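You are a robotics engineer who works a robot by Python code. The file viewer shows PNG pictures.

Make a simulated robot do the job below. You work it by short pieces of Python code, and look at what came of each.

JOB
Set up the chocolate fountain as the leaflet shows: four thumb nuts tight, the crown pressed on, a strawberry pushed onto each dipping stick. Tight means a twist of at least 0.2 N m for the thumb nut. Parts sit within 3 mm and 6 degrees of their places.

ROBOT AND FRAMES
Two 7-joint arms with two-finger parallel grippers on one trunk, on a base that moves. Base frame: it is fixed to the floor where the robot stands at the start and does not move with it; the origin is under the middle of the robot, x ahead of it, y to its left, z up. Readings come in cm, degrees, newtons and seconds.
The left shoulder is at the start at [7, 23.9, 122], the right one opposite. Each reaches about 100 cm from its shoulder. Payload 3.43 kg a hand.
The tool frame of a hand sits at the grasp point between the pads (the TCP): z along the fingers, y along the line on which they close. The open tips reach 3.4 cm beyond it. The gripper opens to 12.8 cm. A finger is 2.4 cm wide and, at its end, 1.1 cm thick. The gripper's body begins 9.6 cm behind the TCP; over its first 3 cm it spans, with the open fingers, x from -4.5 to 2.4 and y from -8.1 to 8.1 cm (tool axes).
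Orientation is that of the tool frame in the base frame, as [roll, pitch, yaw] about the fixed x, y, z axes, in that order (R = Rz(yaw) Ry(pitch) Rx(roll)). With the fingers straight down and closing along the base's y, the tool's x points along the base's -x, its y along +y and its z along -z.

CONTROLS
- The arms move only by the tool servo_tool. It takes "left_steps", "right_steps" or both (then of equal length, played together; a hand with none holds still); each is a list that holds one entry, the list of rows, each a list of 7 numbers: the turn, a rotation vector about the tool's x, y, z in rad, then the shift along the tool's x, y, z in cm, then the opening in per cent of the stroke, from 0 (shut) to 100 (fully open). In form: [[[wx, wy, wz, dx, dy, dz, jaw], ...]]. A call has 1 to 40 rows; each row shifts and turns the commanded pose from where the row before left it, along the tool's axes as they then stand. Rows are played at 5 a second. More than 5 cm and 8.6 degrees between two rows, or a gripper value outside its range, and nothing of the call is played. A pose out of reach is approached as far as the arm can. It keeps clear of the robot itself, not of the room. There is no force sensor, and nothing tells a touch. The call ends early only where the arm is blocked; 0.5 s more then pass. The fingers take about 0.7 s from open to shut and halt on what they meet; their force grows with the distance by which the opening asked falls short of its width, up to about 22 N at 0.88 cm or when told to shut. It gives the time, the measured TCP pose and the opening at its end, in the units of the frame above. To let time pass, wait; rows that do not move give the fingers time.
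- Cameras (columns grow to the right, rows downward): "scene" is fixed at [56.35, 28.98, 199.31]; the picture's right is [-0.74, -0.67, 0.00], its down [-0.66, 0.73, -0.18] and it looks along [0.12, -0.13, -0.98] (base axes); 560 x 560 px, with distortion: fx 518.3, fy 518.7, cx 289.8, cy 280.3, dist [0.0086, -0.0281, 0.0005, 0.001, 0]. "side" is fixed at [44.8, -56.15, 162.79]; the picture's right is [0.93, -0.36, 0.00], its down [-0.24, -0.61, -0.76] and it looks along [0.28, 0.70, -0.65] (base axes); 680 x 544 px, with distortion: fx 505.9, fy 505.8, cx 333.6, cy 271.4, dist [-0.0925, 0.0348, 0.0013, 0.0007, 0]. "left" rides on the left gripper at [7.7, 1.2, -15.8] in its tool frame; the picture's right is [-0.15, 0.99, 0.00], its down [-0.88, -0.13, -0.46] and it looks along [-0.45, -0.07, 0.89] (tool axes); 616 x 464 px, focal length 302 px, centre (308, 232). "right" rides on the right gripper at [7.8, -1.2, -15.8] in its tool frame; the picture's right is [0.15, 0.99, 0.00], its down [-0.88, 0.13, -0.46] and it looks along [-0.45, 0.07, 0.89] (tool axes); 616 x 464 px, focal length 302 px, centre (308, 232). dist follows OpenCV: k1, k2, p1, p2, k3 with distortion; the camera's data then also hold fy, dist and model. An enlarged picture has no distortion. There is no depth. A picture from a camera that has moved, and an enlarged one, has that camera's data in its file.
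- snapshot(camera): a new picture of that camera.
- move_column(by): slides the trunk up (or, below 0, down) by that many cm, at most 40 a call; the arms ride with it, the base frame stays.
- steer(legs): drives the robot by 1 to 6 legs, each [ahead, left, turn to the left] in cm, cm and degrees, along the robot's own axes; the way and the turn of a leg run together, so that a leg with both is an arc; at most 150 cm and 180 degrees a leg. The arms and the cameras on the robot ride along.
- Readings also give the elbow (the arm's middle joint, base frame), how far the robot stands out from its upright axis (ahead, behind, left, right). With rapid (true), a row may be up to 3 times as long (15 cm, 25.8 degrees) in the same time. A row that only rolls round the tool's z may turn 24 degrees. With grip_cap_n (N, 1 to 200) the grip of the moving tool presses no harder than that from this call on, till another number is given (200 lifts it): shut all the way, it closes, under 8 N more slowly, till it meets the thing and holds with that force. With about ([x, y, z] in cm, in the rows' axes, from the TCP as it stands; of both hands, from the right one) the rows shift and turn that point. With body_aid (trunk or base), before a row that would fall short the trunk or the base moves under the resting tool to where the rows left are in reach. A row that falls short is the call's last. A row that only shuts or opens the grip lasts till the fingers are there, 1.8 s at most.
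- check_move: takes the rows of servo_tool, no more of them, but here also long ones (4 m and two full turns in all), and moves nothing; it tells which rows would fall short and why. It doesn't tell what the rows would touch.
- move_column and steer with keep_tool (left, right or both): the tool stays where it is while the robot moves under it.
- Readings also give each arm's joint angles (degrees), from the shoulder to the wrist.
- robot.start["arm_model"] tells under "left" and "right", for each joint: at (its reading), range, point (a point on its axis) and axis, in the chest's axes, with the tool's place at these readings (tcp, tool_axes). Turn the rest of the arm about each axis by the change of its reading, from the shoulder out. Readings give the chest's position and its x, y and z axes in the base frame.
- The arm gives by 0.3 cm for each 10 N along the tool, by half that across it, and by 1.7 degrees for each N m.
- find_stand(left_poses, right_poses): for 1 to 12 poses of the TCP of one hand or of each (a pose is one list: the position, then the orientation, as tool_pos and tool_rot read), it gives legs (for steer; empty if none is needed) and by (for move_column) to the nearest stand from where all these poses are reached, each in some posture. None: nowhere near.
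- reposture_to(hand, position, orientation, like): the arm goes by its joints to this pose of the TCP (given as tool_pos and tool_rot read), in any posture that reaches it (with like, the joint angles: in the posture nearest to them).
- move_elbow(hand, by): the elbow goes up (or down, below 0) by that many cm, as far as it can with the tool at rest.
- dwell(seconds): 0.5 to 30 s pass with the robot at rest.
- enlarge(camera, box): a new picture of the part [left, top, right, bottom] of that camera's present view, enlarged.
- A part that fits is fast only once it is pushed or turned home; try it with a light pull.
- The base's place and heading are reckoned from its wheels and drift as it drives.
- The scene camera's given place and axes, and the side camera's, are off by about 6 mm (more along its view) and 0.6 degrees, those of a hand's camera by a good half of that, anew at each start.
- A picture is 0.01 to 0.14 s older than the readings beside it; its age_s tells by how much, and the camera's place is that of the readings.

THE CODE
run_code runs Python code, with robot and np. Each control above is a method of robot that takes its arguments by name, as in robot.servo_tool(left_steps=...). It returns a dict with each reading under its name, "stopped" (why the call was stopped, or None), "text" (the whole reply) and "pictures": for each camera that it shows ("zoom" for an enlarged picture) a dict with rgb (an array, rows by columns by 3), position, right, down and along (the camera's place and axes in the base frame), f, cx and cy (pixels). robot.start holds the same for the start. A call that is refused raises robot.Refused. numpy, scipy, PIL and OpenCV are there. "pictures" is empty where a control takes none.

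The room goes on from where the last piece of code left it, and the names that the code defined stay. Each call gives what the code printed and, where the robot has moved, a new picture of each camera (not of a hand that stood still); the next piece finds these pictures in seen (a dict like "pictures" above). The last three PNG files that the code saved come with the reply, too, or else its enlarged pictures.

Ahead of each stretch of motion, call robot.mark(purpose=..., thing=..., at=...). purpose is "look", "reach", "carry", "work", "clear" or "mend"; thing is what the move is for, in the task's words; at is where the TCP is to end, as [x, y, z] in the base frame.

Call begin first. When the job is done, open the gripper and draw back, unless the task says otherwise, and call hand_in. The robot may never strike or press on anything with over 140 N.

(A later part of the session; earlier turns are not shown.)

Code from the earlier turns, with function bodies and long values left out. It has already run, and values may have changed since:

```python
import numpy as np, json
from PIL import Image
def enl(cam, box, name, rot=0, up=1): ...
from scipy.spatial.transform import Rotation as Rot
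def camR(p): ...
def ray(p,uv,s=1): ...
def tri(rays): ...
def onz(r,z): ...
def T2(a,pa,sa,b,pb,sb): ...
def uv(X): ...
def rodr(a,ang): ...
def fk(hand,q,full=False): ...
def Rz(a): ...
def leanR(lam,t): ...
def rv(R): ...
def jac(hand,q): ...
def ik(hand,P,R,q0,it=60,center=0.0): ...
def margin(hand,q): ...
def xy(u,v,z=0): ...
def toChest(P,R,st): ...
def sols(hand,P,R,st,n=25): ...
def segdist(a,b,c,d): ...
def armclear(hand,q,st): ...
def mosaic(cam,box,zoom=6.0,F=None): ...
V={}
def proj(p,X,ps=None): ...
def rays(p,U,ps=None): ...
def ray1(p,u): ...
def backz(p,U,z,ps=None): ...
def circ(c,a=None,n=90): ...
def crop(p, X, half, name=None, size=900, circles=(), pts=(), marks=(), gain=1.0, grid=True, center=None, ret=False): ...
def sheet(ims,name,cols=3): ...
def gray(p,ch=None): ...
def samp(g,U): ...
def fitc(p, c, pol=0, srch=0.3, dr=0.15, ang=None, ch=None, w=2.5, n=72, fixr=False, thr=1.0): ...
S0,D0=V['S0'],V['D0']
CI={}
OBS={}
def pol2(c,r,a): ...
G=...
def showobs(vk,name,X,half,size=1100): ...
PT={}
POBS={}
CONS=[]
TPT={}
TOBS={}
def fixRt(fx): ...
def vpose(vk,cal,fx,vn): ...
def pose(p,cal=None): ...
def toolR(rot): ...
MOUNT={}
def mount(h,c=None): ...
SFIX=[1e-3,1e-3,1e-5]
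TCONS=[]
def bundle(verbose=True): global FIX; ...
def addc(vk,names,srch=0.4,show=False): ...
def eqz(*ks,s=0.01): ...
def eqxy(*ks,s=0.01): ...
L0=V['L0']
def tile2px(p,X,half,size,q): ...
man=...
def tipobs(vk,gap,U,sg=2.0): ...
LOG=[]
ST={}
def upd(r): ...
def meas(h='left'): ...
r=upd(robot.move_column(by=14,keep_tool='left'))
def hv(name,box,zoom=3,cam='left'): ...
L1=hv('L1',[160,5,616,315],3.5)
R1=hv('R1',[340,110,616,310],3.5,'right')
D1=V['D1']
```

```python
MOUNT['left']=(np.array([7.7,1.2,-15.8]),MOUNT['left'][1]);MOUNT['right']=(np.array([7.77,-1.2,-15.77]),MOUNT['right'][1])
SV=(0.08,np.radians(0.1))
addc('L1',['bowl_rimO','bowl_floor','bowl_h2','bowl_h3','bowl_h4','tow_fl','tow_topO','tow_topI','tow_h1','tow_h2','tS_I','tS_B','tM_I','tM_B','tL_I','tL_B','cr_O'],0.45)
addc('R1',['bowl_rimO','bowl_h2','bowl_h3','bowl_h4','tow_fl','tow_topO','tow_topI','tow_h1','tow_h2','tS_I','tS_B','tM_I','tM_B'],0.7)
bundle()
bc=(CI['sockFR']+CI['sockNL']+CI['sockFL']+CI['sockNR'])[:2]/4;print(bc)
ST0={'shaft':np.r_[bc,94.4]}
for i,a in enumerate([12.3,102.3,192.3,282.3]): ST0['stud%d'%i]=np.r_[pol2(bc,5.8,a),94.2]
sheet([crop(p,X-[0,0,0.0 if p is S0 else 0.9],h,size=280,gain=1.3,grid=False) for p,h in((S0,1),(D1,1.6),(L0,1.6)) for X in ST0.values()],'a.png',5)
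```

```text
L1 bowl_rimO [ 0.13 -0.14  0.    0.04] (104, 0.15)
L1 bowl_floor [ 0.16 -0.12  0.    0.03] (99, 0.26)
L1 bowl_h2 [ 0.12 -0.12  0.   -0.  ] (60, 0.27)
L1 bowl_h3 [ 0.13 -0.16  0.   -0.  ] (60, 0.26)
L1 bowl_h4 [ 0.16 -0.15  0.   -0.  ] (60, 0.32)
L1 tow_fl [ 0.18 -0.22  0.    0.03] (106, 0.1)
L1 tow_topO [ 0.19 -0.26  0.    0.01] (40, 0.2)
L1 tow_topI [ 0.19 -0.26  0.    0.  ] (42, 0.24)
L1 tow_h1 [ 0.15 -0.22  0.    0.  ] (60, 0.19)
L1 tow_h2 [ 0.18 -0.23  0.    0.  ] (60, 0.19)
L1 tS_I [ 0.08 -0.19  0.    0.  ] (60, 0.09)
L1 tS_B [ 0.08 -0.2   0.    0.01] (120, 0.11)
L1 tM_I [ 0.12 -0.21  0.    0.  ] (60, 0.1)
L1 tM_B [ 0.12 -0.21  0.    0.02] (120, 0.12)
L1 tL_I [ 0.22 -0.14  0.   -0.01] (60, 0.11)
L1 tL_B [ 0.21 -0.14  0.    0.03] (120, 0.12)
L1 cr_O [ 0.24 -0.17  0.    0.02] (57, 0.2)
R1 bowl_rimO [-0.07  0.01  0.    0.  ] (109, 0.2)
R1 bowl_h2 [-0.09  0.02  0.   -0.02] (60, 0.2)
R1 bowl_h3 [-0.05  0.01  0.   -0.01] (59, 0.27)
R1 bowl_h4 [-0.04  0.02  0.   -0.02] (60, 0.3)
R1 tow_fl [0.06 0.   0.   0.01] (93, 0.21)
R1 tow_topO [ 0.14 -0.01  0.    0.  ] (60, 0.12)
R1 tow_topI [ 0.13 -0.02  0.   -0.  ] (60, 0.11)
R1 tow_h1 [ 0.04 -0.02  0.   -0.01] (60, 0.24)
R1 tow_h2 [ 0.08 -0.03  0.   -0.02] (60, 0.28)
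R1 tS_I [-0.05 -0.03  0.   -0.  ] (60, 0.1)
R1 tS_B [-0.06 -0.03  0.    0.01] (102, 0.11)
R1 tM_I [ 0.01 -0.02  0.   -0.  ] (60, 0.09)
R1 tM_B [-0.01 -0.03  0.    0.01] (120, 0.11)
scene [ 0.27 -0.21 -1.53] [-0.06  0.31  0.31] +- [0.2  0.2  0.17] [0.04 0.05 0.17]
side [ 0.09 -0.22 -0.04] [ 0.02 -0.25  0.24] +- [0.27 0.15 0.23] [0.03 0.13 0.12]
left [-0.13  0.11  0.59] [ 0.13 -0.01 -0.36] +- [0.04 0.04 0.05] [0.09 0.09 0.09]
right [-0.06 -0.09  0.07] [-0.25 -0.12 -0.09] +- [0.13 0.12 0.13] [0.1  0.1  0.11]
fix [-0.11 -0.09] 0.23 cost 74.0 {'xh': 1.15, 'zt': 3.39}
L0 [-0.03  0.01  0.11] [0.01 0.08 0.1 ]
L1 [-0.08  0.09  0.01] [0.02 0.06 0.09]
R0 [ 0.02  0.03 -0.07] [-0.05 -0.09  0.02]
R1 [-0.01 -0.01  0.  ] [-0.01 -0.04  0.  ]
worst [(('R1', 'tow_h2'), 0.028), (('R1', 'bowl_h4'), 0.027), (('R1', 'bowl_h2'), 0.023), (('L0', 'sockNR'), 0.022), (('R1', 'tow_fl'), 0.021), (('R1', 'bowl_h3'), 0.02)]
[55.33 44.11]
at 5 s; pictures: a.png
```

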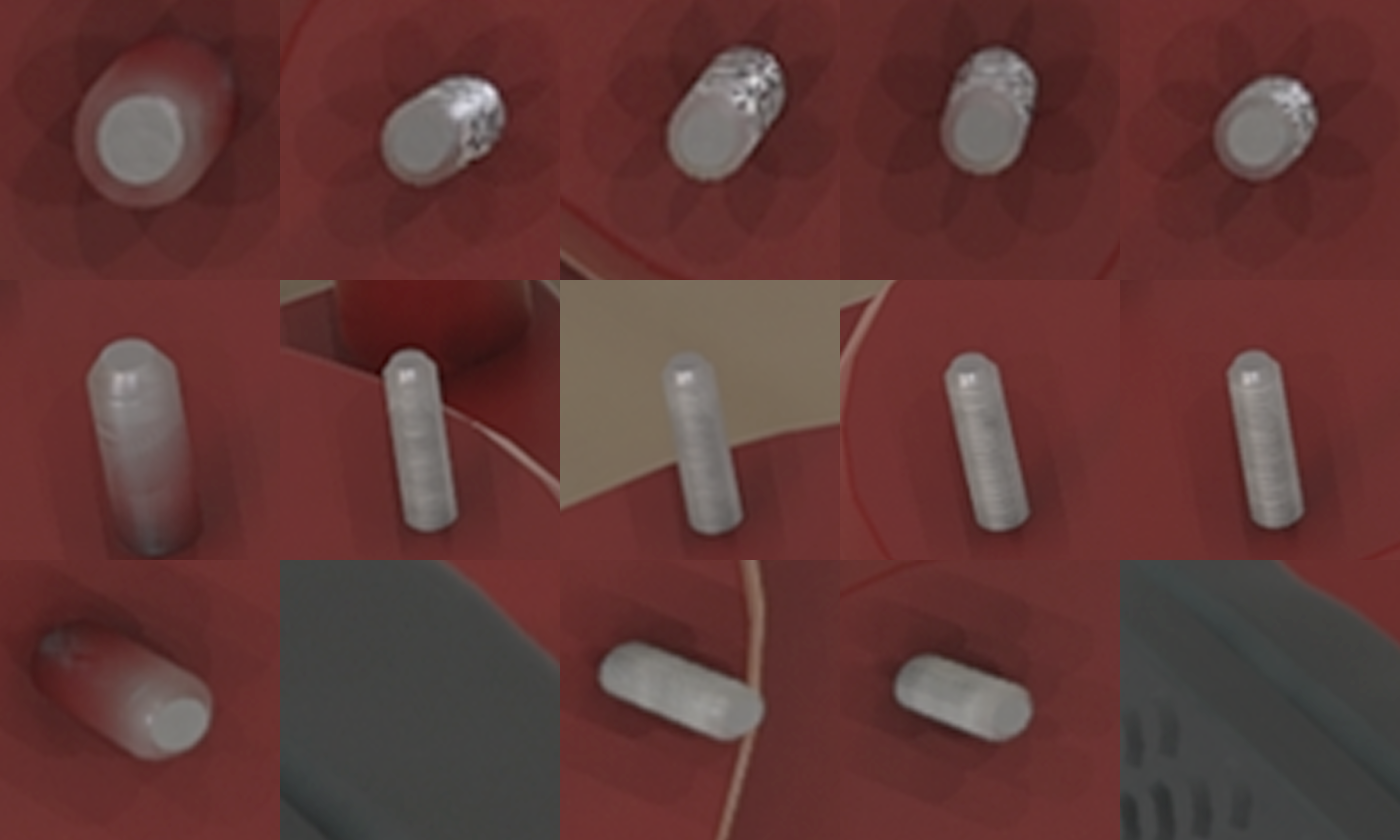

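```python
picks={'S0':(1,0,{'shaft':(140,139),'stud0':(140,145),'stud1':(146,139),'stud2':(143,133),'stud3':(135,137)}),
'D1':(1.6,0.9,{'shaft':(127,75),'stud0':(129,80),'stud1':(127,84),'stud2':(130,84),'stud3':(133,82),'foot0':(151,236),'foot1':(155,239),'foot2':(162,236),'foot3':(157,233)}),
'L0':(1.6,0.9,{'shaft':(178,164),'stud1':(181,152),'stud2':(171,153)})}
for vk,(h,dz,d) in picks.items():
    for k,q in d.items():
        X=ST0[k.replace('foot','stud')];PT.setdefault(k,X-([0,0,2.1] if 'foot' in k else 0))
        POBS[(vk,k)]=(tile2px(V[vk],X-[0,0,dz],h,280,q),0.6)
for i in range(4): eqxy('stud%d'%i,'foot%d'%i)
eqz('stud0','stud1','stud2','stud3');eqz('foot0','foot1','foot2','foot3',s=0.02)
CONS.append(lambda C:np.r_[C['stud0'][:2]+C['stud2'][:2]-2*C['shaft'][:2],C['stud1'][:2]+C['stud3'][:2]-2*C['shaft'][:2],C['sockFR'][:2]+C['sockNL'][:2]-2*C['shaft'][:2]]/0.02)
for k in ['sockFR','sockFL','sockNR','sockNL']:
    cc,E,info=fitc(D1,CI[k],0,srch=0.12,dr=0.03,ch=0,n=60,thr=0.6,w=1.5);print(k,cc-CI[k],info)
    if info[1]<0.35: OBS[('D1',k)]=E
OBS.pop(('R0','sockNR'))
bundle()
for k in PT: print(k,PT[k])
for k in CI: print(k,CI[k])
d=PT['stud0']-PT['stud2'];d2=PT['stud1']-PT['stud3'];print(np.linalg.norm(d)/2,np.degrees(np.arctan2(d[1],d[0])),np.linalg.norm(d2)/2,np.degrees(np.arctan2(d2[1],d2[0]))-90)
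d=CI['bowl_h1']-CI['bowl_h3'];d2=CI['bowl_h2']-CI['bowl_h4'];print(np.linalg.norm(d)/2,np.degrees(np.arctan2(d[1],d[0])),np.linalg.norm(d2)/2,np.degrees(np.arctan2(d2[1],d2[0]))-90)
for vk in ['S0','L1','R1']:
    c=CI['bowl_rimO']-[0,0,0,0.3];print('rimI',vk,fitc(V[vk],c,1,srch=0.05,dr=0.12,n=120)[::2])
sheet([crop(D0,CI['tS_O'][:3]-[0,0,1],4.5,size=450,gain=1.3),crop(D0,CI['tM_O'][:3]-[0,0,1],5.5,size=450,gain=1.3),crop(D0,CI['tL_O'][:3]-[0,0,1],6.5,size=450,gain=1.3),
 crop(D0,CI['cr_O'][:3]-[0,0,0.5],3.2,size=450,gain=1.5),crop(S0,CI['cr_O'][:3]-[0,0,0.5],3.2,size=450,gain=1.5),crop(L1,CI['cr_O'][:3]-[0,0,0.5],3.2,size=450,gain=1.5)],'a.png')
```

```text
sockFR [-0.01 -0.    0.   -0.04] (58, 0.38)
sockFL [ 0.01  0.01  0.   -0.  ] (50, 0.27)
sockNR [-0.01  0.02  0.   -0.01] (50, 0.29)
sockNL [-0.    0.01  0.   -0.  ] (57, 0.25)
scene [ 0.25 -0.2  -1.54] [-0.06  0.3   0.31] +- [0.2  0.2  0.17] [0.03 0.05 0.19]
side [ 0.1  -0.23 -0.02] [ 0.02 -0.25  0.23] +- [0.28 0.14 0.22] [0.02 0.14 0.12]
left [-0.13  0.11  0.59] [ 0.12 -0.   -0.36] +- [0.04 0.04 0.05] [0.09 0.09 0.09]
right [-0.07 -0.09  0.07] [-0.25 -0.11 -0.08] +- [0.13 0.12 0.13] [0.1  0.1  0.12]
fix [-0.13 -0.12] 0.23 cost 77.7 {'xh': 1.15, 'zt': 3.39}
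L0 [-0.04  0.02  0.11] [0.03 0.06 0.1 ]
L1 [-0.08  0.09  0.01] [0.02 0.06 0.09]
R0 [ 0.02  0.02 -0.01] [ 0.   -0.05  0.01]
R1 [-0.01 -0.01 -0.01] [-0.02 -0.04  0.  ]
worst [(('L0', 'stud1'), 0.039), (('R1', 'tow_h2'), 0.028), (('R1', 'bowl_h4'), 0.027), (('R1', 'bowl_h2'), 0.023), (('R1', 'tow_fl'), 0.021), (('L0', 'sockNL'), 0.021)]
shaft [55.33 44.11 94.39]
stud0 [60.98 45.39 94.09]
stud1 [54.05 49.76 94.09]
stud2 [49.67 42.84 94.09]
stud3 [56.6  38.47 94.09]
foot0 [60.98 45.39 91.94]
foot1 [54.05 49.76 91.94]
foot2 [49.67 42.84 91.94]
foot3 [56.6  38.47 91.94]
bowl_rimO [84.59 14.41 89.31  9.98]
bowl_floor [84.6  14.42 87.08  8.27]
bowl_c [84.59 14.41 87.07  1.25]
bowl_h1 [89.84 16.85 87.08  0.4 ]
bowl_h2 [82.16 19.66 87.08  0.41]
bowl_h3 [79.34 11.97 87.08  0.4 ]
bowl_h4 [87.03  9.17 87.07  0.4 ]
tow_fl [ 78.51 -10.13  87.09   6.99]
tow_topO [ 78.51 -10.14 106.17   1.55]
tow_topI [ 78.51 -10.14 106.17   1.24]
tow_h1 [75.76 -5.05 87.08  0.4 ]
tow_h2 [ 73.4  -12.89  87.09   0.4 ]
tS_O [66.34 14.16 89.51  1.98]
tS_I [66.34 14.16 89.51  1.61]
tS_B [66.34 14.16 86.91  3.79]
tM_O [70.56  3.45 89.5   2.22]
tM_I [70.56  3.45 89.51  1.86]
tM_B [70.56  3.45 86.91  4.89]
tL_O [99.65 -1.1  89.51  2.52]
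tL_I [99.65 -1.1  89.51  2.16]
tL_B [99.64 -1.1  86.91  5.98]
cr_O [ 98.7  -12.33  88.5    2.39]
sockFR [67.63 36.32 89.52  1.23]
sockFL [63.12 56.42 89.51  1.2 ]
sockNR [47.53 31.8  89.51  1.2 ]
sockNL [43.02 51.91 89.52  1.19]
5.793356160297953 12.687102681262363 5.790087369740344 12.685308722936028
5.785900502457046 24.929406019033333 5.782234647917136 24.88835592416936
rimI S0 (array([84.6 , 14.42, 89.31,  9.67]), (120, 0.15))
rimI L1 (array([84.59, 14.42, 89.31,  9.67]), (98, 0.12))
rimI R1 (array([84.59, 14.41, 89.31,  9.67]), (93, 0.12))
at 5 s; pictures: a.png
```

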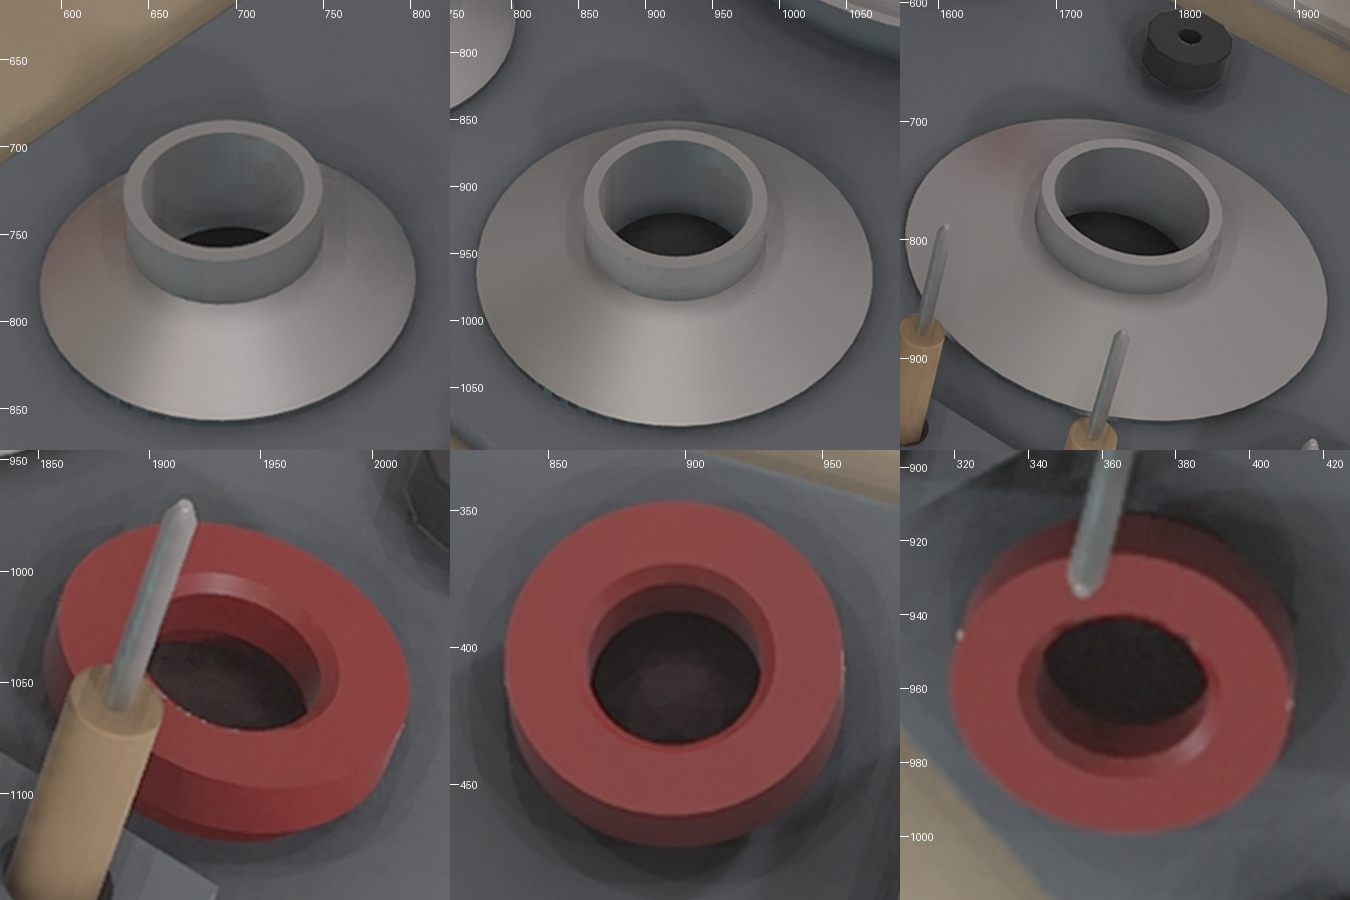

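```python
def tp(*obs): return tri([ray1(V[v],u) for v,u in obs])
def old2new(X):  # rough map of first estimates
    return np.array(X)+np.array([-0.95,-0.62,1.2])
A0={k:old2new(v) for k,v in dict(nut1=[101.4,17.5,87.56],nut2=[107.26,5.66,87.2],nut3=[106.02,-10.15,87.1],nut4=[88.18,-17.87,87.1],
 sb1=[94.89,31.04,87.36],sb2=[98.22,22.91,87.33],sb3=[104.01,12.69,87.1],sb4=[82.56,-21.38,87.0],aug=[110.71,-6.83,104.08]).items()}
for k in ['nut1','nut2','nut3','nut4']:
    CI[k]=np.r_[A0[k][:2],88.35,0.33];G[k]=(None,1,None,0.05)
    for vk in ['S0','D0','L1']:
        cc,E,info=fitc(V[vk],CI[k],1,srch=0.45,dr=0.05,n=40,thr=0.5);print(k,vk,cc,info)
        if cc is not None and info[0]>25 and not(vk=='L1' and k in('nut4','nut2')): OBS[(vk,k)]=E
eqz('nut1','nut2','nut3','nut4')
bundle(False)
for k in ['nut1','nut2','nut3','nut4']:print(k,CI[k])
ims=[crop(p,CI[k][:3]-[0,0,.5],2,size=350,gain=2,circles=[CI[k],CI[k]+[0,0,0,1.05],CI[k]+[0,0,-1,1.05]]) for p,k in((D0,'nut4'),(S0,'nut4'),(D0,'nut1'),(L1,'nut1'))]
ims+=[crop(p,X,2,size=350,gain=1.3) for p in (S0,D0) for X in (A0['aug'],np.r_[A0['aug'][:2],88])]
ims+=[crop(p,A0[k],2.8,size=350,gain=1.3) for p in (S0,D0) for k in ('sb1','sb4')]
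sheet(ims,'a.png',4)
```

```text
nut1 S0 [100.55  16.9   88.35   0.34] (40, 0.18)
nut1 D0 [100.56  16.89  88.35   0.33] (40, 0.24)
nut1 L1 [100.55  16.89  88.35   0.33] (40, 0.21)
nut2 S0 [106.2    5.07  88.35   0.34] (40, 0.16)
nut2 D0 [106.2    5.05  88.35   0.33] (40, 0.19)
nut2 L1 [106.19   5.06  88.35   0.32] (40, 0.18)
nut3 S0 [104.89 -10.72  88.35   0.34] (40, 0.15)
nut3 D0 [104.87 -10.74  88.35   0.33] (40, 0.23)
nut3 L1 [104.87 -10.72  88.35   0.32] (40, 0.17)
nut4 S0 [ 87.1  -18.39  88.35   0.34] (40, 0.22)
nut4 D0 [ 87.09 -18.41  88.35   0.33] (40, 0.22)
nut4 L1 [ 86.97 -18.2   88.35   0.33] (24, 0.48)
nut1 [100.56  16.9   88.34   0.33]
nut2 [106.2    5.07  88.34   0.33]
nut3 [104.88 -10.72  88.34   0.33]
nut4 [ 87.1  -18.4   88.34   0.34]
at 5 s; pictures: a.png
```

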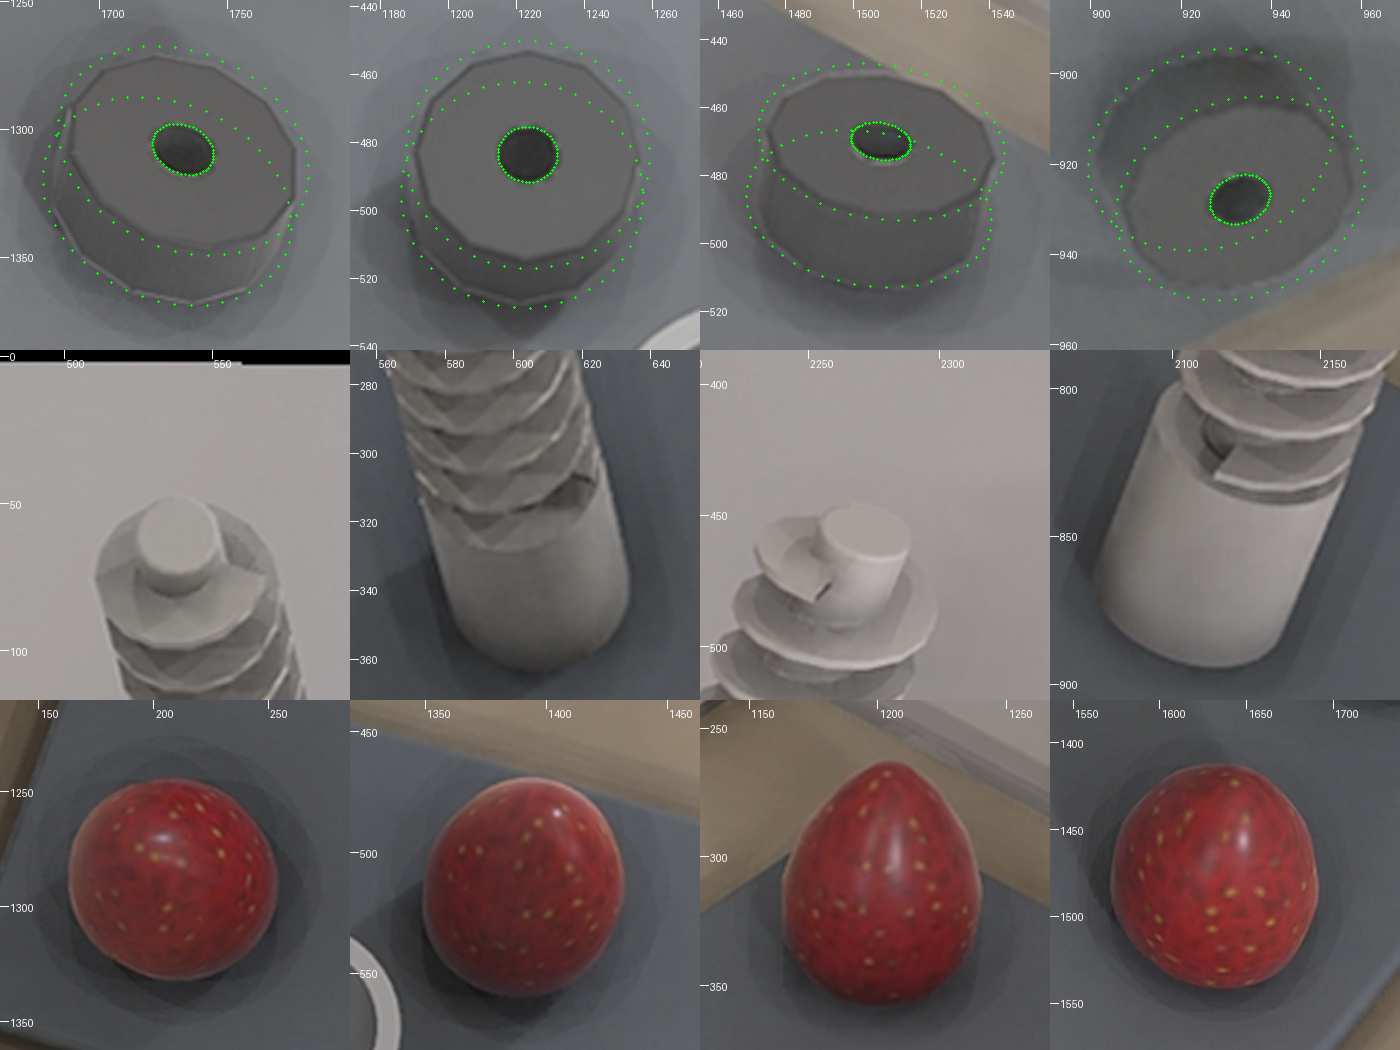

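```python
u1=tile2px(S0,A0['aug'],2,350,(178,186));u2=tile2px(D0,A0['aug'],2,350,(165,183))
X,e=tp(('S0',u1),('D0',u2));print('augtop',X,e)
CI['aug_top']=np.r_[X,0.55]
for vk in('S0','D0'):
    cc,E,info=fitc(V[vk],CI['aug_top'],0,srch=0.1,dr=0.08,n=40,thr=0.5);print(vk,cc,info)
for z in (86.6,86.75,86.9):
    for vk,ang in(('S0',[(50,220)]),('D0',[(135,300)])):
        print(z,vk,fitc(V[vk],[X[0],X[1],z,1.05],-1,srch=0.25,dr=0.1,n=60,ang=ang,thr=0.5)[::2])

# ---------- motion helpers
from scipy.spatial.transform import Slerp
CMD={}
def campose(h='left',p=None):
    p=p or robot.snapshot(camera=h)['pictures'][h]
    R=camR(p)@MOUNT[h][1].T;return np.array(p['position'])-R@MOUNT[h][0],R
def W(P,R,jaw,v=4.2,w=7.6): return dict(P=np.array(P,float),R=np.array(R),jaw=jaw,v=v,w=w)
def path(start,wps,ref=(0,0,0),sm=2):
    ref=np.array(ref,float);P0,R0,j0=start
    K=[(P0+R0@ref,R0,j0)]+[(w['P']+w['R']@ref,w['R'],w['jaw']) for w in wps];T=[0]
    for (a,Ra,ja),(b,Rb,jb),w in zip(K[:-1],K[1:],wps):
        T.append(T[-1]+max(np.linalg.norm(b-a)/w['v'],np.degrees(np.linalg.norm(rv(Ra.T@Rb)))/w['w'],w.get('n',0),1e-3))
    n=int(np.ceil(T[-1]-1e-6));ts=np.linspace(0,T[-1],n+1);ts[-1]=T[-1]
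    Pp=np.array([np.interp(ts,T,[k[0][i] for k in K]) for i in range(3)]).T
    Q=Slerp(T,Rot.from_matrix([k[1] for k in K]))(ts).as_quat();J=np.interp(ts,T,[k[2] for k in K])
    for i in range(1,len(Q)):
        if Q[i]@Q[i-1]<0:Q[i]=-Q[i]
    A=np.c_[Pp,Q,J]
    for _ in range(sm):
        A=np.vstack([A[:1],A,A[-1:]]);A=(A[:-1]+A[1:])/2
    Rs=Rot.from_quat(A[:,3:7]).as_matrix()
    return [(a[:3]-R@ref,R,float(np.clip(a[7],0,100))) for a,R in zip(A,Rs)]
def torows(S):
    return [[*map(float,rv(Ra.T@Rb)),*map(float,Ra.T@(b-a)),jb] for (a,Ra,ja),(b,Rb,jb) in zip(S[:-1],S[1:])]
def gap2jaw(g): return float(np.clip(g/12.8*100,0,100))
def boxpts(x,y,z,d=0.8):
    g=[np.linspace(a,b,max(2,int((b-a)/d)+2)) for a,b in(x,y,z)];P=np.array(np.meshgrid(*g)).reshape(3,-1).T
    m=np.zeros(len(P),bool)
    for i,(a,b) in enumerate((x,y,z)): m|=np.isclose(P[:,i],a)|np.isclose(P[:,i],b)
    return P[m]
_f=np.vstack([boxpts((-1.2,1.2),(0,1.1),(2,3.4),0.4),boxpts((-1.2,1.2),(0,1.4),(-0.5,2),0.6),boxpts((-1.2,1.2),(0,1.8),(-8,-0.5)),boxpts((-2.4,2.4),(0,1.8),(-9.6,-8))])
_sph=np.array([[np.cos(a)*np.cos(b),np.sin(a)*np.cos(b),np.sin(b)] for a in np.linspace(0,6.28,16,endpoint=False) for b in np.linspace(-1.4,1.4,9)])
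_body=np.vstack([boxpts((-2.6,2.6),(-7,7),(-15,-9.6),1.2),boxpts((-4.7,-2.4),(-3.5,3.5),(-16,-10.5),1.2),np.array([[4.5*np.cos(a),4.5*np.sin(a),z] for a in np.linspace(0,6.28,20) for z in(-15,-17,-19)]),_sph*6+[0,0,-23.6]])
_cam=_sph*2.9+[8.4,1.3,-17.4]
def grippts(gap):
    return {'fing':np.vstack([_f+[0,gap/2,0],_f*[1,-1,1]-[0,gap/2,0]]),'body':_body,'cam':_cam}
def d_cyl(P,c,r,z0,z1):
    a=np.hypot(P[:,0]-c[0],P[:,1]-c[1])-r;b=np.maximum(z0-P[:,2],P[:,2]-z1)
    return np.minimum(np.maximum(a,b),0)+np.hypot(np.maximum(a,0),np.maximum(b,0))
def d_seg2(P,a,b,t):  # ring with r-z profile a..b, centre handled by caller
    v=np.array(b)-a;s=np.clip((P-a)@v/(v@v),0,1);return np.linalg.norm(P-a-s[:,None]*v,axis=1)-t
def rz(P,c): return np.c_[np.hypot(P[:,0]-c[0],P[:,1]-c[1]),P[:,2]-c[2]]
def o_bowl(c): return lambda P:np.minimum(d_seg2(rz(P,c),(0,.15),(8.3,.15),.15),d_seg2(rz(P,c),(8.35,.2),(9.78,2.45),.14))
def o_tower(c): return lambda P:np.min([d_cyl(P,c,r,c[2],c[2]+h) for r,h in((7,.3),(2.45,8.2),(2.12,11.9),(1.83,15.5),(1.55,19.4))],0)
def o_tier(c,r,R): return lambda P:np.minimum(d_cyl(P,c,r,c[2],c[2]+2.76),d_seg2(rz(P,c),(r-.1,1.5),(R,.08),.1))
def o_cyl(c,r,h): return lambda P:d_cyl(P,c,r,c[2],c[2]+h)
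ZT=86.75;c25,s25=np.cos(np.radians(25.2)),np.sin(np.radians(25.2))
def UV(P): return P[:,0]*c25+P[:,1]*s25,-P[:,0]*s25+P[:,1]*c25
def o_leaf(P):
    u,v=UV(P);d=((85.2-u)*26.1+(P[:,2]-86.7)*14.8)/30;return np.maximum.reduce([d,P[:,2]-113,-6-v,v-37])
BC=PT['shaft'][:2].copy();ZB=91.92
OB={'wall':lambda P:104.3-UV(P)[0],'tray':lambda P:np.maximum(P[:,2]-ZT,52-UV(P)[0]),'leaf':o_leaf,'bowl':o_bowl([*CI['bowl_c'][:2],ZT]),'tower':o_tower([*CI['tow_fl'][:2],ZT]),
'aug':o_cyl([*CI['aug_top'][:2],ZT],1.15,18.7),'crown':o_cyl([*CI['cr_O'][:2],ZT],2.4,1.75),'base':o_cyl([*BC,86],8.5,5.92),'shaft':o_cyl([*BC,ZB],.5,2.5)}
for t in 'SML': OB['tier'+t]=o_tier([*CI['t%s_O'%t][:2],ZT],CI['t%s_O'%t][3],CI['t%s_B'%t][3])
for i in range(1,5):
    OB['nut%d'%i]=o_cyl([*CI['nut%d'%i][:2],ZT],1.3,1.6);OB['sb%d'%i]=o_cyl([*A0['sb%d'%i][:2],ZT],1.7,4.4);OB['stud%d'%(i-1)]=o_cyl([*PT['stud%d'%(i-1)][:2],ZB],.3,2.2)
for i,c in enumerate([[88.03,-0.19],[90.3,-4.93],[92.46,-9.6],[94.74,-14.35]]): OB['stick%d'%(i+1)]=o_cyl([c[0]-.95,c[1]-.62,ZT],.7,10)
def chest():
    u,s,vt=np.linalg.svd(np.array(ST['chest axes']).T);return np.array(ST['chest position']),u@vt
def simulate(S,held=None,gap=None,skip=(),h='left',q0=None,show=True,thr=2.5):
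    q=np.array(ST[h+'_joint angles'] if q0 is None else q0,float);cp,cR=chest();best={};mm=np.full(7,999.);bad=0
    for i,(P,R,j) in enumerate(S):
        q,e,pts=ik(h,cR.T@(P-cp),cR.T@R,q);mm=np.minimum(mm,margin(h,q));bad=max(bad,e)
        Wp=pts@cR.T+cp;parts={k:v@R.T+P for k,v in grippts(max(j*.128,gap or 0)).items()}
        if held is not None: parts['held']=held@R.T+P
        parts['arm']=np.vstack([np.linspace(Wp[1],Wp[3],12),np.linspace(Wp[3],Wp[5],12)[:-1]])
        for pk,X in parts.items():
            for ok,f in OB.items():
                if ok in skip: continue
                d=f(X).min()-(6.5 if pk=='arm' else 0)
                if d<best.get((pk,ok),(thr+(3 if pk=='arm' else 0),))[0]: best[(pk,ok)]=(d,i)
    if show: print('rows',len(S)-1,'ikerr %.2f'%bad,'margins',mm.round().astype(int),'qend',q.round().astype(int),'elbow',Wp[3].round(),'\n  near:',[(a,b,round(float(d),2),i) for (a,b),(d,i) in sorted(best.items(),key=lambda t:t[1][0])])
    return q
def check(S,h='left'):
    rows=torows(S)[:40];r=robot.check_move(**{h+'_steps':[rows]});print(r['text']);return r
def play(S,h='left',quiet=False,**kw):
    rows=torows(S);n=int(np.ceil(len(rows)/40));m=int(np.ceil(len(rows)/n))
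    for i in range(0,len(rows),m):
        r=upd(robot.servo_tool(**{h+'_steps':[rows[i:i+m]]},**kw));CMD[h]=S[min(i+m,len(rows))]
        if r['stopped']: print('STOPPED',r['text']);raise RuntimeError('stopped')
    if not quiet: report(h)
    return r
def report(h='left'):
    P,R=meas(h);Pc,Rc=campose(h);P0,R0,j=CMD[h]
    print('t',ST['time'],'cmd',P0,'read-cmd',P-P0,np.degrees(rv(R@R0.T)),'cam-cmd',Pc-P0,np.degrees(rv(Rc@R0.T)),'gap',ST[h+'_finger_gap'],'\n  q',ST[h+'_joint angles'],'elbow',ST[h+'_elbow'],'chest',ST['chest position'])
Pc,Rc=campose();print(Pc,meas()[0],Rot.from_matrix(Rc).as_euler('xyz',degrees=True))
CMD['left']=((Pc+meas()[0])/2,Rc,100.)
def bowlgrasp(al=194.7,Lc=1.75,sl=32.1):
    er=np.array([np.cos(np.radians(al)),np.sin(np.radians(al)),0]);s,c=np.sin(np.radians(sl)),np.cos(np.radians(sl))
    z=-er*s-np.array([0,0,c]);x=np.cross(er,[0,0,1.]);R=np.array([x,np.cross(z,x),z]).T
    tip=CI['bowl_rimO'][:3]+er*9.825+z*Lc;return tip-3.4*z,R
Pg,Rg=bowlgrasp();print(Pg,Rg)
S=path(CMD['left'],[W([73,10,108],Slerp([0,1],Rot.from_matrix([Rc,Rg]))(0.6).as_matrix(),50),W(Pg-6*Rg[:,2],Rg,gap2jaw(2.0))])
q=simulate(S);check(S)
S2=path(S[-1],[W(Pg,Rg,gap2jaw(1.2),v=1.5)]);simulate(S2,q0=q);
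```

```text
augtop [109.7   -7.42 105.16] [np.float64(0.006161049280017336), np.float64(0.006161049280010637)]
S0 [109.7   -7.42 105.16   0.47] (32, 0.38)
D0 [109.67  -7.47 105.16   0.48] (23, 0.34)
86.6 S0 (array([109.79,  -7.46,  86.6 ,   1.04]), (24, 0.29))
86.6 D0 (array([109.81,  -7.33,  86.6 ,   1.04]), (24, 0.18))
86.75 S0 (array([109.72,  -7.41,  86.75,   1.04]), (24, 0.29))
86.75 D0 (array([109.69,  -7.42,  86.75,   1.04]), (24, 0.18))
86.9 S0 (array([109.65,  -7.37,  86.9 ,   1.04]), (24, 0.29))
86.9 D0 (array([109.56,  -7.52,  86.9 ,   1.04]), (24, 0.18))
[ 74.95  -0.94 118.26] [ 74.97  -0.64 118.13] [-179.98   -0.14 -179.7 ]
[74.24 11.7  90.72] [[-0.25  0.82  0.51]
 [ 0.97  0.21  0.13]
 [ 0.    0.53 -0.85]]
rows 13 ikerr 0.01 margins [69 72 26  0 65 24 95] qend [  76   65 -121  142   18  -78   20] elbow [ 54.  38. 129.] 
  near: []
every row is in reach
rows 6 ikerr 0.01 margins [ 94  82  25   2 146  37 152] qend [  73   62 -122  132   16  -72   20] elbow [ 56.  37. 128.] 
  near: [('fing', 'tray', 0.18, 6), ('fing', 'bowl', 0.4, 6)]
at 5 s; pictures: scene, side
```

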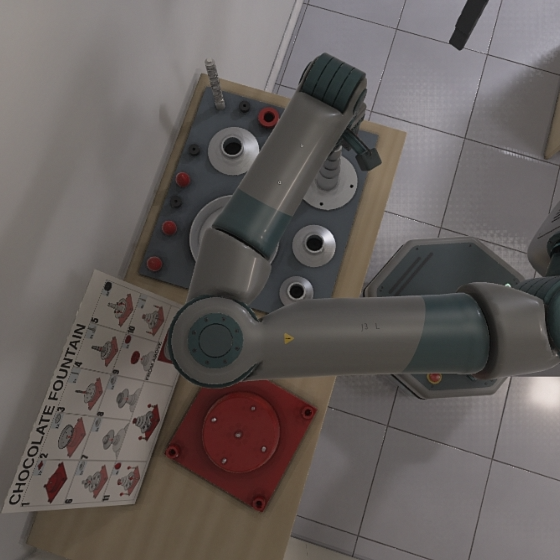

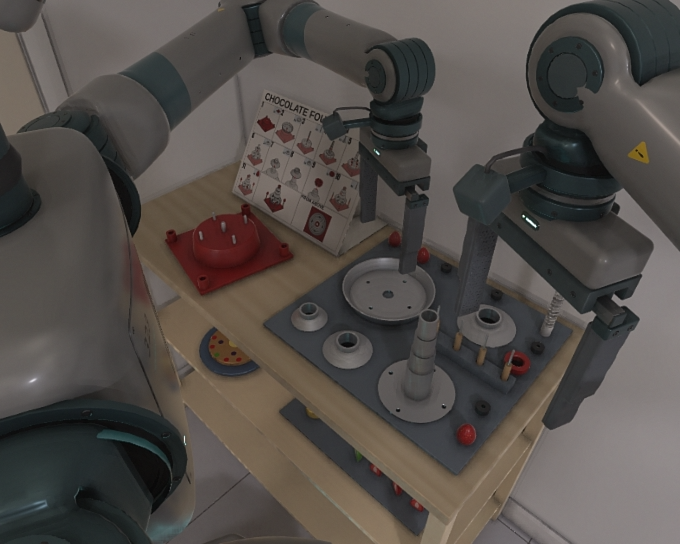

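```python
def moved(P,R,c0,c1,dyaw):
    Q=Rz(dyaw);return Q@(P-c0)+c1,Q@R
cb0=np.r_[CI['bowl_c'][:2],ZT];cb1=np.r_[BC,ZB];dyaw=12.69-24.91
for al in (175,165,155,145):
    print('=== al',al)
    Pg,Rg=bowlgrasp(al)
    S=path(CMD['left'],[W([76,13,108],Slerp([0,1],Rot.from_matrix([Rc,Rg]))(0.65).as_matrix(),50),W(Pg-6*Rg[:,2],Rg,gap2jaw(2.0)),W(Pg,Rg,10,v=1.5)])
    q=simulate(S)
    Pp,Rp=moved(Pg,Rg,cb0,cb1,dyaw)
    S2=path(S[-1],[W(Pg+[0,0,5],Rg,0,v=2),W(Pg+[-3,4,10],Rg,0),W(Pp+[0,0,5],Rp,0),W(Pp,Rp,0)])
    q=simulate(S2,q0=q,skip=['bowl'])
```

```text
=== al 175
rows 20 ikerr 0.02 margins [69 67 29  4 65 25 95] qend [  71   74 -118  128   15  -50   -6] elbow [ 48.  41. 130.] 
  near: [('fing', 'tray', 0.16, 20), ('fing', 'bowl', 0.44, 20)]
rows 17 ikerr 0.02 margins [84 18 24  6 40 63 11] qend [  86  128 -123  101  124  -36 -161] elbow [ 10.  36. 136.] 
  near: [('fing', 'tray', 0.16, 0), ('fing', 'base', 1.14, 17)]
=== al 165
rows 21 ikerr 0.01 margins [69 62 29  6 65 25 95] qend [  72   78 -118  124   21  -38  -22] elbow [ 45.  42. 131.] 
  near: [('fing', 'tray', 0.16, 21), ('fing', 'bowl', 0.44, 21)]
rows 17 ikerr 0.01 margins [78 21 24 12 39 67  0] qend [  92  126 -123   94  124  -48 -172] elbow [ 12.  37. 133.] 
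  near: [('fing', 'tray', 0.16, 0), ('fing', 'base', 1.14, 17)]
=== al 155
rows 22 ikerr 0.01 margins [69 60 30  7 65 25 95] qend [  73   80 -117  119   34  -28  -44] elbow [ 44.  42. 131.] 
  near: [('fing', 'tray', 0.16, 22), ('fing', 'bowl', 0.44, 22)]
rows 17 ikerr 0.01 margins [48 16 27 18 41 38  0] qend [ 122  131 -120   86  102  -77 -172] elbow [ 13.  35. 121.] 
  near: [('fing', 'tray', 0.16, 0), ('fing', 'base', 1.14, 17)]
=== al 145
rows 23 ikerr 0.01 margins [69 59 30  7 65 25 86] qend [  74   80 -117  113   60  -22  -78] elbow [ 44.  43. 132.] 
  near: [('fing', 'tray', 0.16, 23), ('fing', 'bowl', 0.44, 23)]
rows 17 ikerr 8.71 margins [ 5  2 23 24 43  0  0] qend [ 165  145 -110   79   62 -115 -172] elbow [ 14.  36. 123.] 
  near: [('fing', 'tray', 0.16, 0), ('fing', 'base', 1.14, 17)]
at 5 s; pictures: none, as the robot has not moved
```

```python
def chk(start,wps,h='left'):
    S=[start]+[(w['P'],w['R'],w['jaw']) for w in wps];print(robot.check_move(**{h+'_steps':[torows(S)]})['text'])
def slerp(a,b,t): return Slerp([0,1],Rot.from_matrix([a,b]))(t).as_matrix()
for al in (185,178):
    print('=== al',al)
    Pg,Rg=bowlgrasp(al)
    w1=[W([77,13,107],slerp(Rc,Rg,0.55),50),W(Pg-5*Rg[:,2],Rg,gap2jaw(2.0)),W(Pg,Rg,10,v=1.5)]
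    S=path(CMD['left'],w1);q=simulate(S)
    Pp,Rp=moved(Pg,Rg,cb0,cb1,dyaw)
    w2=[W(Pg+[0,0,4],Rg,0,v=2),W(Pg+[-2,7,9.5],Rg,0),W(Pp+[0,0,4.3],Rp,0),W(Pp,Rp,0)]
    S2=path(S[-1],w2);q=simulate(S2,q0=q,skip=['bowl'])
    chk(CMD['left'],w1+w2)
```

```text
=== al 185
rows 18 ikerr 0.02 margins [69 72 28  4 65 25 95] qend [  71   68 -119  131   14  -61    8] elbow [ 52.  39. 128.] 
  near: [('fing', 'tray', 0.16, 18), ('fing', 'bowl', 0.44, 18)]
rows 16 ikerr 0.02 margins [86 26 28  6 98 53 96] qend [  24  114 -106  109   64   25  -76] elbow [ 28.  41. 149.] 
  near: [('fing', 'tray', 0.16, 0), ('fing', 'base', 1.14, 16), ('fing', 'stud2', 2.33, 16)]
every row is in reach
=== al 178
rows 19 ikerr 0.01 margins [69 70 28  5 65 25 95] qend [  71   72 -119  129   14  -53   -1] elbow [ 49.  41. 129.] 
  near: [('fing', 'tray', 0.16, 19), ('fing', 'bowl', 0.44, 19)]
rows 16 ikerr 0.02 margins [86 21 25  9 25 61  2] qend [  74  124 -122  103  139  -25 -170] elbow [ 13.  38. 140.] 
  near: [('fing', 'tray', 0.16, 0), ('fing', 'base', 1.14, 16)]
every row is in reach
at 5 s; pictures: scene, side
```

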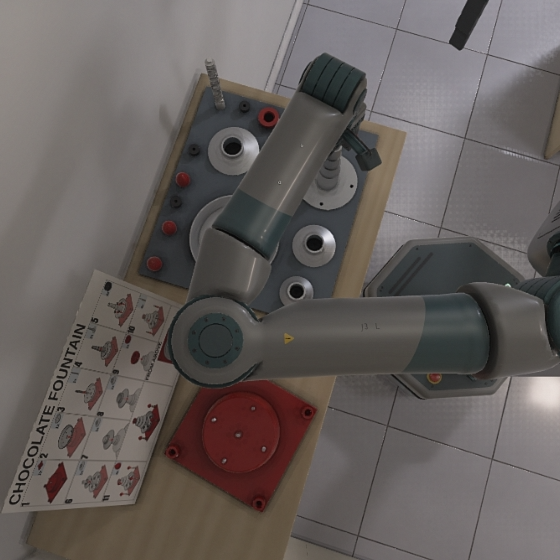

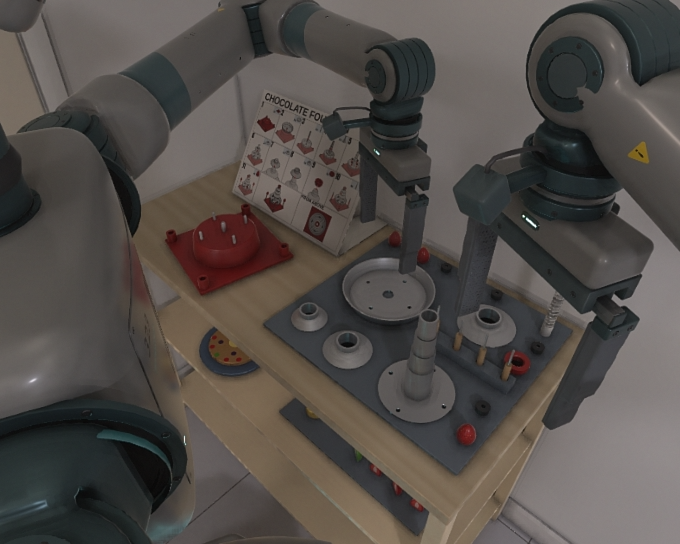

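```python
AL=181
Pg,Rg=bowlgrasp(AL)
robot.mark(purpose='reach',thing='bowl',at=Pg.round(1).tolist())
S=path(CMD['left'],[W([77,13,107],slerp(Rc,Rg,0.55),50),W(Pg-4*Rg[:,2],Rg,gap2jaw(2.0))])
simulate(S);r=play(S);print(r['text'])
```

```text
rows 15 ikerr 0.01 margins [69 72 28  6 65 25 95] qend [  74   74 -119  136   16  -60    0] elbow [ 48.  41. 130.] 
  near: [('fing', 'bowl', 2.43, 15)]
t 9.8 cmd [71.76 14.19 94.1 ] read-cmd [-0.18 -0.24  0.21] [-0.2 -0.2 -0.1] cam-cmd [-0.04 -0.15  0.38] [-0.08 -0.24 -0.11] gap 1.98 
  q [72.0, 74.6, -117.1, 137.6, 15.2, -61.0, 0.1] elbow [47.4, 41.55, 130.48] chest [27.94, -22.86, 135.84]
time: 9.8
left_tool_pos: [71.58, 13.95, 94.31]
left_tool_rot: [147.7, 0.2, 90.9]
left_finger_gap: 1.98
left_joint angles: [72.0, 74.6, -117.1, 137.6, 15.2, -61.0, 0.1]
left_elbow: [47.4, 41.55, 130.48]
right_tool_pos: [70.19, -34.35, 130.15]
right_tool_rot: [179.9, -0.2, -179.8]
right_finger_gap: 12.8
right_joint angles: [91.1, 27.8, -57.8, 125.9, -68.6, 115.3, -76.8]
right_elbow: [73.9, -64.27, 138.63]
left joints allow a turn about the tool's z of: [180.0, -180.0]
trunk travel left (down, up): [-84.0, 10.0]
robot x, y, heading: [27.12, -22.73, -0.1]
stands out: [53.9, 29.9, 72.2, 49.4]
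chest position: [27.94, -22.86, 135.84]
chest axes: [[1.0, 0.0033, -0.0032], [-0.0033, 1.0, -0.0011], [0.0032, 0.0011, 1.0]]
at 10 s; pictures: scene, left, side
```

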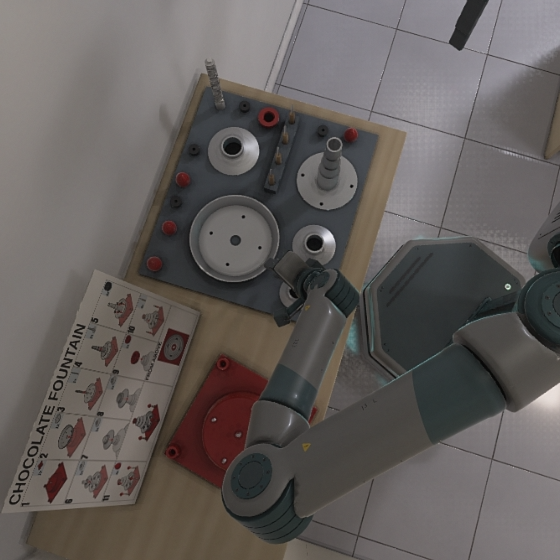

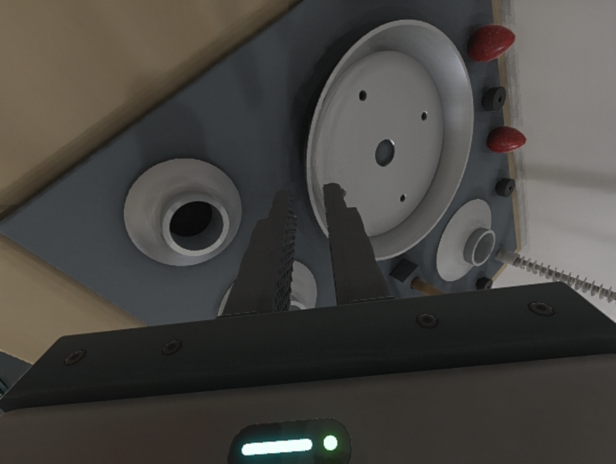

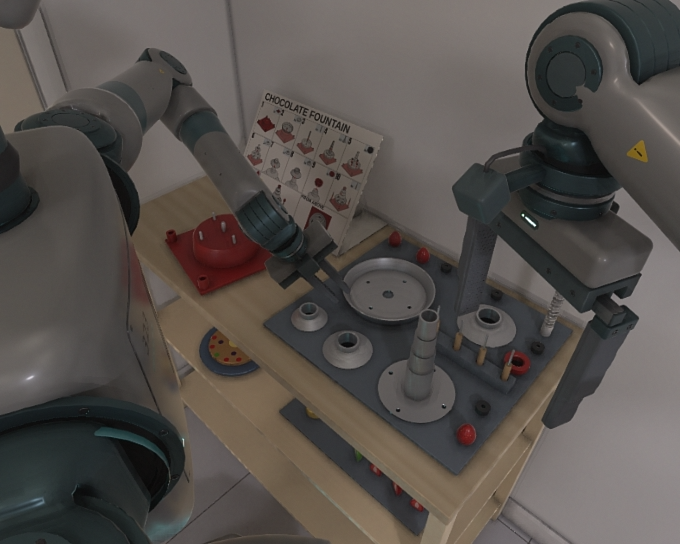

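```python
L2=hv('L2',[115,15,540,290],3.5)
addc('L2',['bowl_rimO','bowl_c','bowl_h1','bowl_h2','bowl_h4','tS_I','tS_B','tL_I','tL_B','nut1','nut2'],0.4)
bundle()
L2t=hv('L2t',[262,165,362,235],6)
def toolpt(p,X):
    o,R=pose(p);mo,mR=mount(p['cam']);Rt=R@mR.T;return (o-Rt@mo)+np.atleast_2d(X)@Rt.T
def toolpose(p):
    o,R=pose(p);mo,mR=mount(p['cam']);Rt=R@mR.T;return o-Rt@mo,Rt
g=ST['left_finger_gap']
crop(L2t,toolpt(L2t,[0,0,3.4])[0],3,'a.png',marks=toolpt(L2t,[[sx*1.15,sy*g/2,3.39] for sx in(1,-1) for sy in(1,-1)]),gain=1.8)
print(toolpose(L2)[0],CI['bowl_rimO'])
```

```text
L2 bowl_rimO [ 0.32 -0.04  0.    0.03] (107, 0.31)
L2 bowl_c [ 0.3  -0.03  0.   -0.01] (60, 0.23)
L2 bowl_h1 [ 0.33 -0.05  0.   -0.02] (60, 0.29)
L2 bowl_h2 [ 0.3  -0.01  0.   -0.01] (49, 0.25)
L2 bowl_h4 [ 0.31 -0.06  0.   -0.01] (57, 0.33)
L2 tS_I [0.28 0.03 0.   0.  ] (60, 0.11)
L2 tS_B [0.28 0.02 0.   0.  ] (120, 0.15)
L2 tL_I [ 0.35 -0.15  0.    0.01] (60, 0.13)
L2 tL_B [ 0.34 -0.14  0.    0.03] (101, 0.21)
L2 nut1 [ 0.36 -0.08  0.   -0.01] (60, 0.29)
L2 nut2 [ 0.38 -0.14  0.   -0.02] (60, 0.22)
scene [ 0.26 -0.23 -1.57] [-0.07  0.3   0.29] +- [0.2  0.2  0.16] [0.03 0.04 0.18]
side [ 0.14 -0.25 -0.03] [ 0.01 -0.27  0.22] +- [0.28 0.14 0.22] [0.02 0.14 0.12]
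left [-0.14  0.15  0.58] [ 0.21  0.03 -0.41] +- [0.03 0.03 0.05] [0.07 0.07 0.08]
right [-0.08 -0.07  0.06] [-0.25 -0.11 -0.09] +- [0.12 0.12 0.12] [0.1  0.1  0.11]
fix [-0.12 -0.12] 0.22 cost 106.7 {'xh': 1.15, 'zt': 3.38}
L0 [-0.04  0.03  0.1 ] [ 0.01 -0.01  0.07]
L1 [-0.09  0.1  -0.  ] [ 0.01 -0.02  0.05]
L2 [-0.24 -0.04 -0.02] [0.03 0.06 0.09]
R0 [ 0.02  0.01 -0.01] [-0.   -0.05  0.  ]
R1 [-0.01 -0.01 -0.  ] [-0.02 -0.04  0.01]
worst [(('L0', 'stud1'), 0.039), (('R1', 'tow_h2'), 0.028), (('R1', 'bowl_h4'), 0.025), (('S0', 'bowl_h2'), 0.025), (('R1', 'tow_fl'), 0.021), (('L0', 'sockNL'), 0.021)]
[71.48 14.03 94.45] [84.6  14.42 89.32  9.98]
at 10 s; pictures: a.png
```

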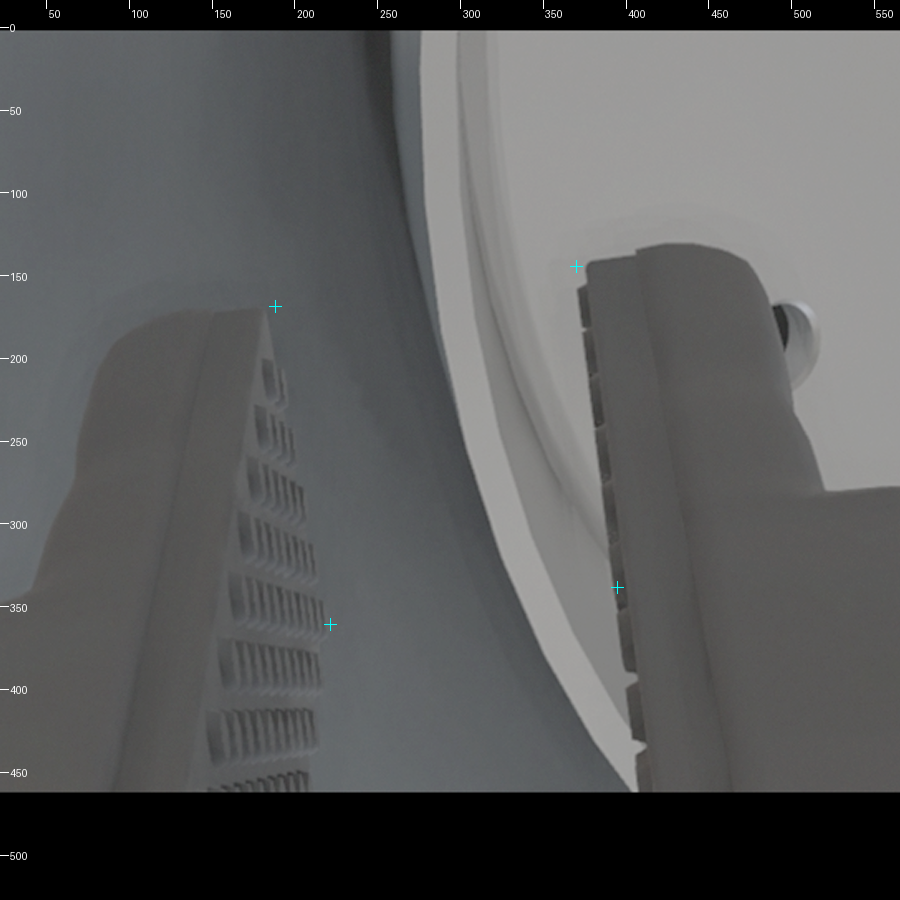

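```python
TPT['dy']=0.06;TCONS.append(lambda T:[(T['dy']-0.06)/0.05])
def tipobs(vk,gap,U,sg=2.0):
    for nm,(sx,sy),u in zip(['a','b','c','d'],[(1,-1),(-1,-1),(1,1),(-1,1)],U):
        if u is not None: TOBS[(vk,nm)]=(np.array(u,float),sg,(lambda T,sx=sx,sy=sy:np.array([sx*T['xh'],sy*(gap/2+T['dy']),T['zt']])))
tipobs('L0t',12.8,[(130,212),(185,397),(1309,50),(1309,252)],2.5)
tipobs('L2t',2.0,[(181.5,169.5),None,(376.5,141),None],1.5)
SV=(0.11,np.radians(0.1))
bundle()
for k in ['bowl_rimO','bowl_c','tow_fl','tL_B']:print(k,CI[k])
print(PT['shaft'],PT['foot0'],toolpose(L2)[0],np.degrees(rv(toolpose(L2)[1]@Rg.T)))
print(mount('left')[0])
d=PT['stud0']-PT['stud2'];print(np.linalg.norm(d)/2)
```

```text
scene [ 0.27 -0.21 -1.72] [-0.07  0.3   0.31] +- [0.23 0.23 0.2 ] [0.03 0.05 0.19]
side [ 0.1  -0.25 -0.18] [ 0.01 -0.26  0.22] +- [0.29 0.16 0.26] [0.02 0.14 0.13]
left [-0.14  0.15  0.42] [ 0.2   0.01 -0.37] +- [0.03 0.03 0.06] [0.07 0.07 0.08]
right [-0.12 -0.11 -0.05] [-0.25 -0.14 -0.05] +- [0.15 0.13 0.15] [0.1  0.1  0.11]
fix [-0.12 -0.14] 0.17 cost 104.7 {'xh': 1.17, 'zt': 3.41, 'dy': 0.07}
L0 [-0.04  0.04  0.02] [-0.    0.02  0.1 ]
L1 [-0.08  0.05 -0.08] [-0.   -0.01  0.02]
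L2 [-0.2  -0.11 -0.12] [0.02 0.06 0.07]
R0 [ 0.02  0.05 -0.02] [ 0.01 -0.04  0.02]
R1 [-0.02 -0.03 -0.  ] [-0.02 -0.04 -0.01]
worst [(('L0', 'stud1'), 0.039), (('R1', 'tow_h2'), 0.028), (('R1', 'bowl_h4'), 0.025), (('S0', 'bowl_h2'), 0.025), (('L0t', 'a'), 0.024), (('R1', 'tow_fl'), 0.021)]
bowl_rimO [84.59 14.37 89.33  9.99]
bowl_c [84.59 14.37 87.08  1.25]
tow_fl [ 78.48 -10.2   87.1    7.  ]
tL_B [99.65 -1.18 86.92  5.99]
[55.32 44.14 94.4 ] [60.98 45.42 91.95] [71.52 13.95 94.35] [-0.06 -0.18 -0.05]
[  7.4    1.01 -15.5 ]
5.801480096790044
at 10 s; pictures: none, as the robot has not moved
```

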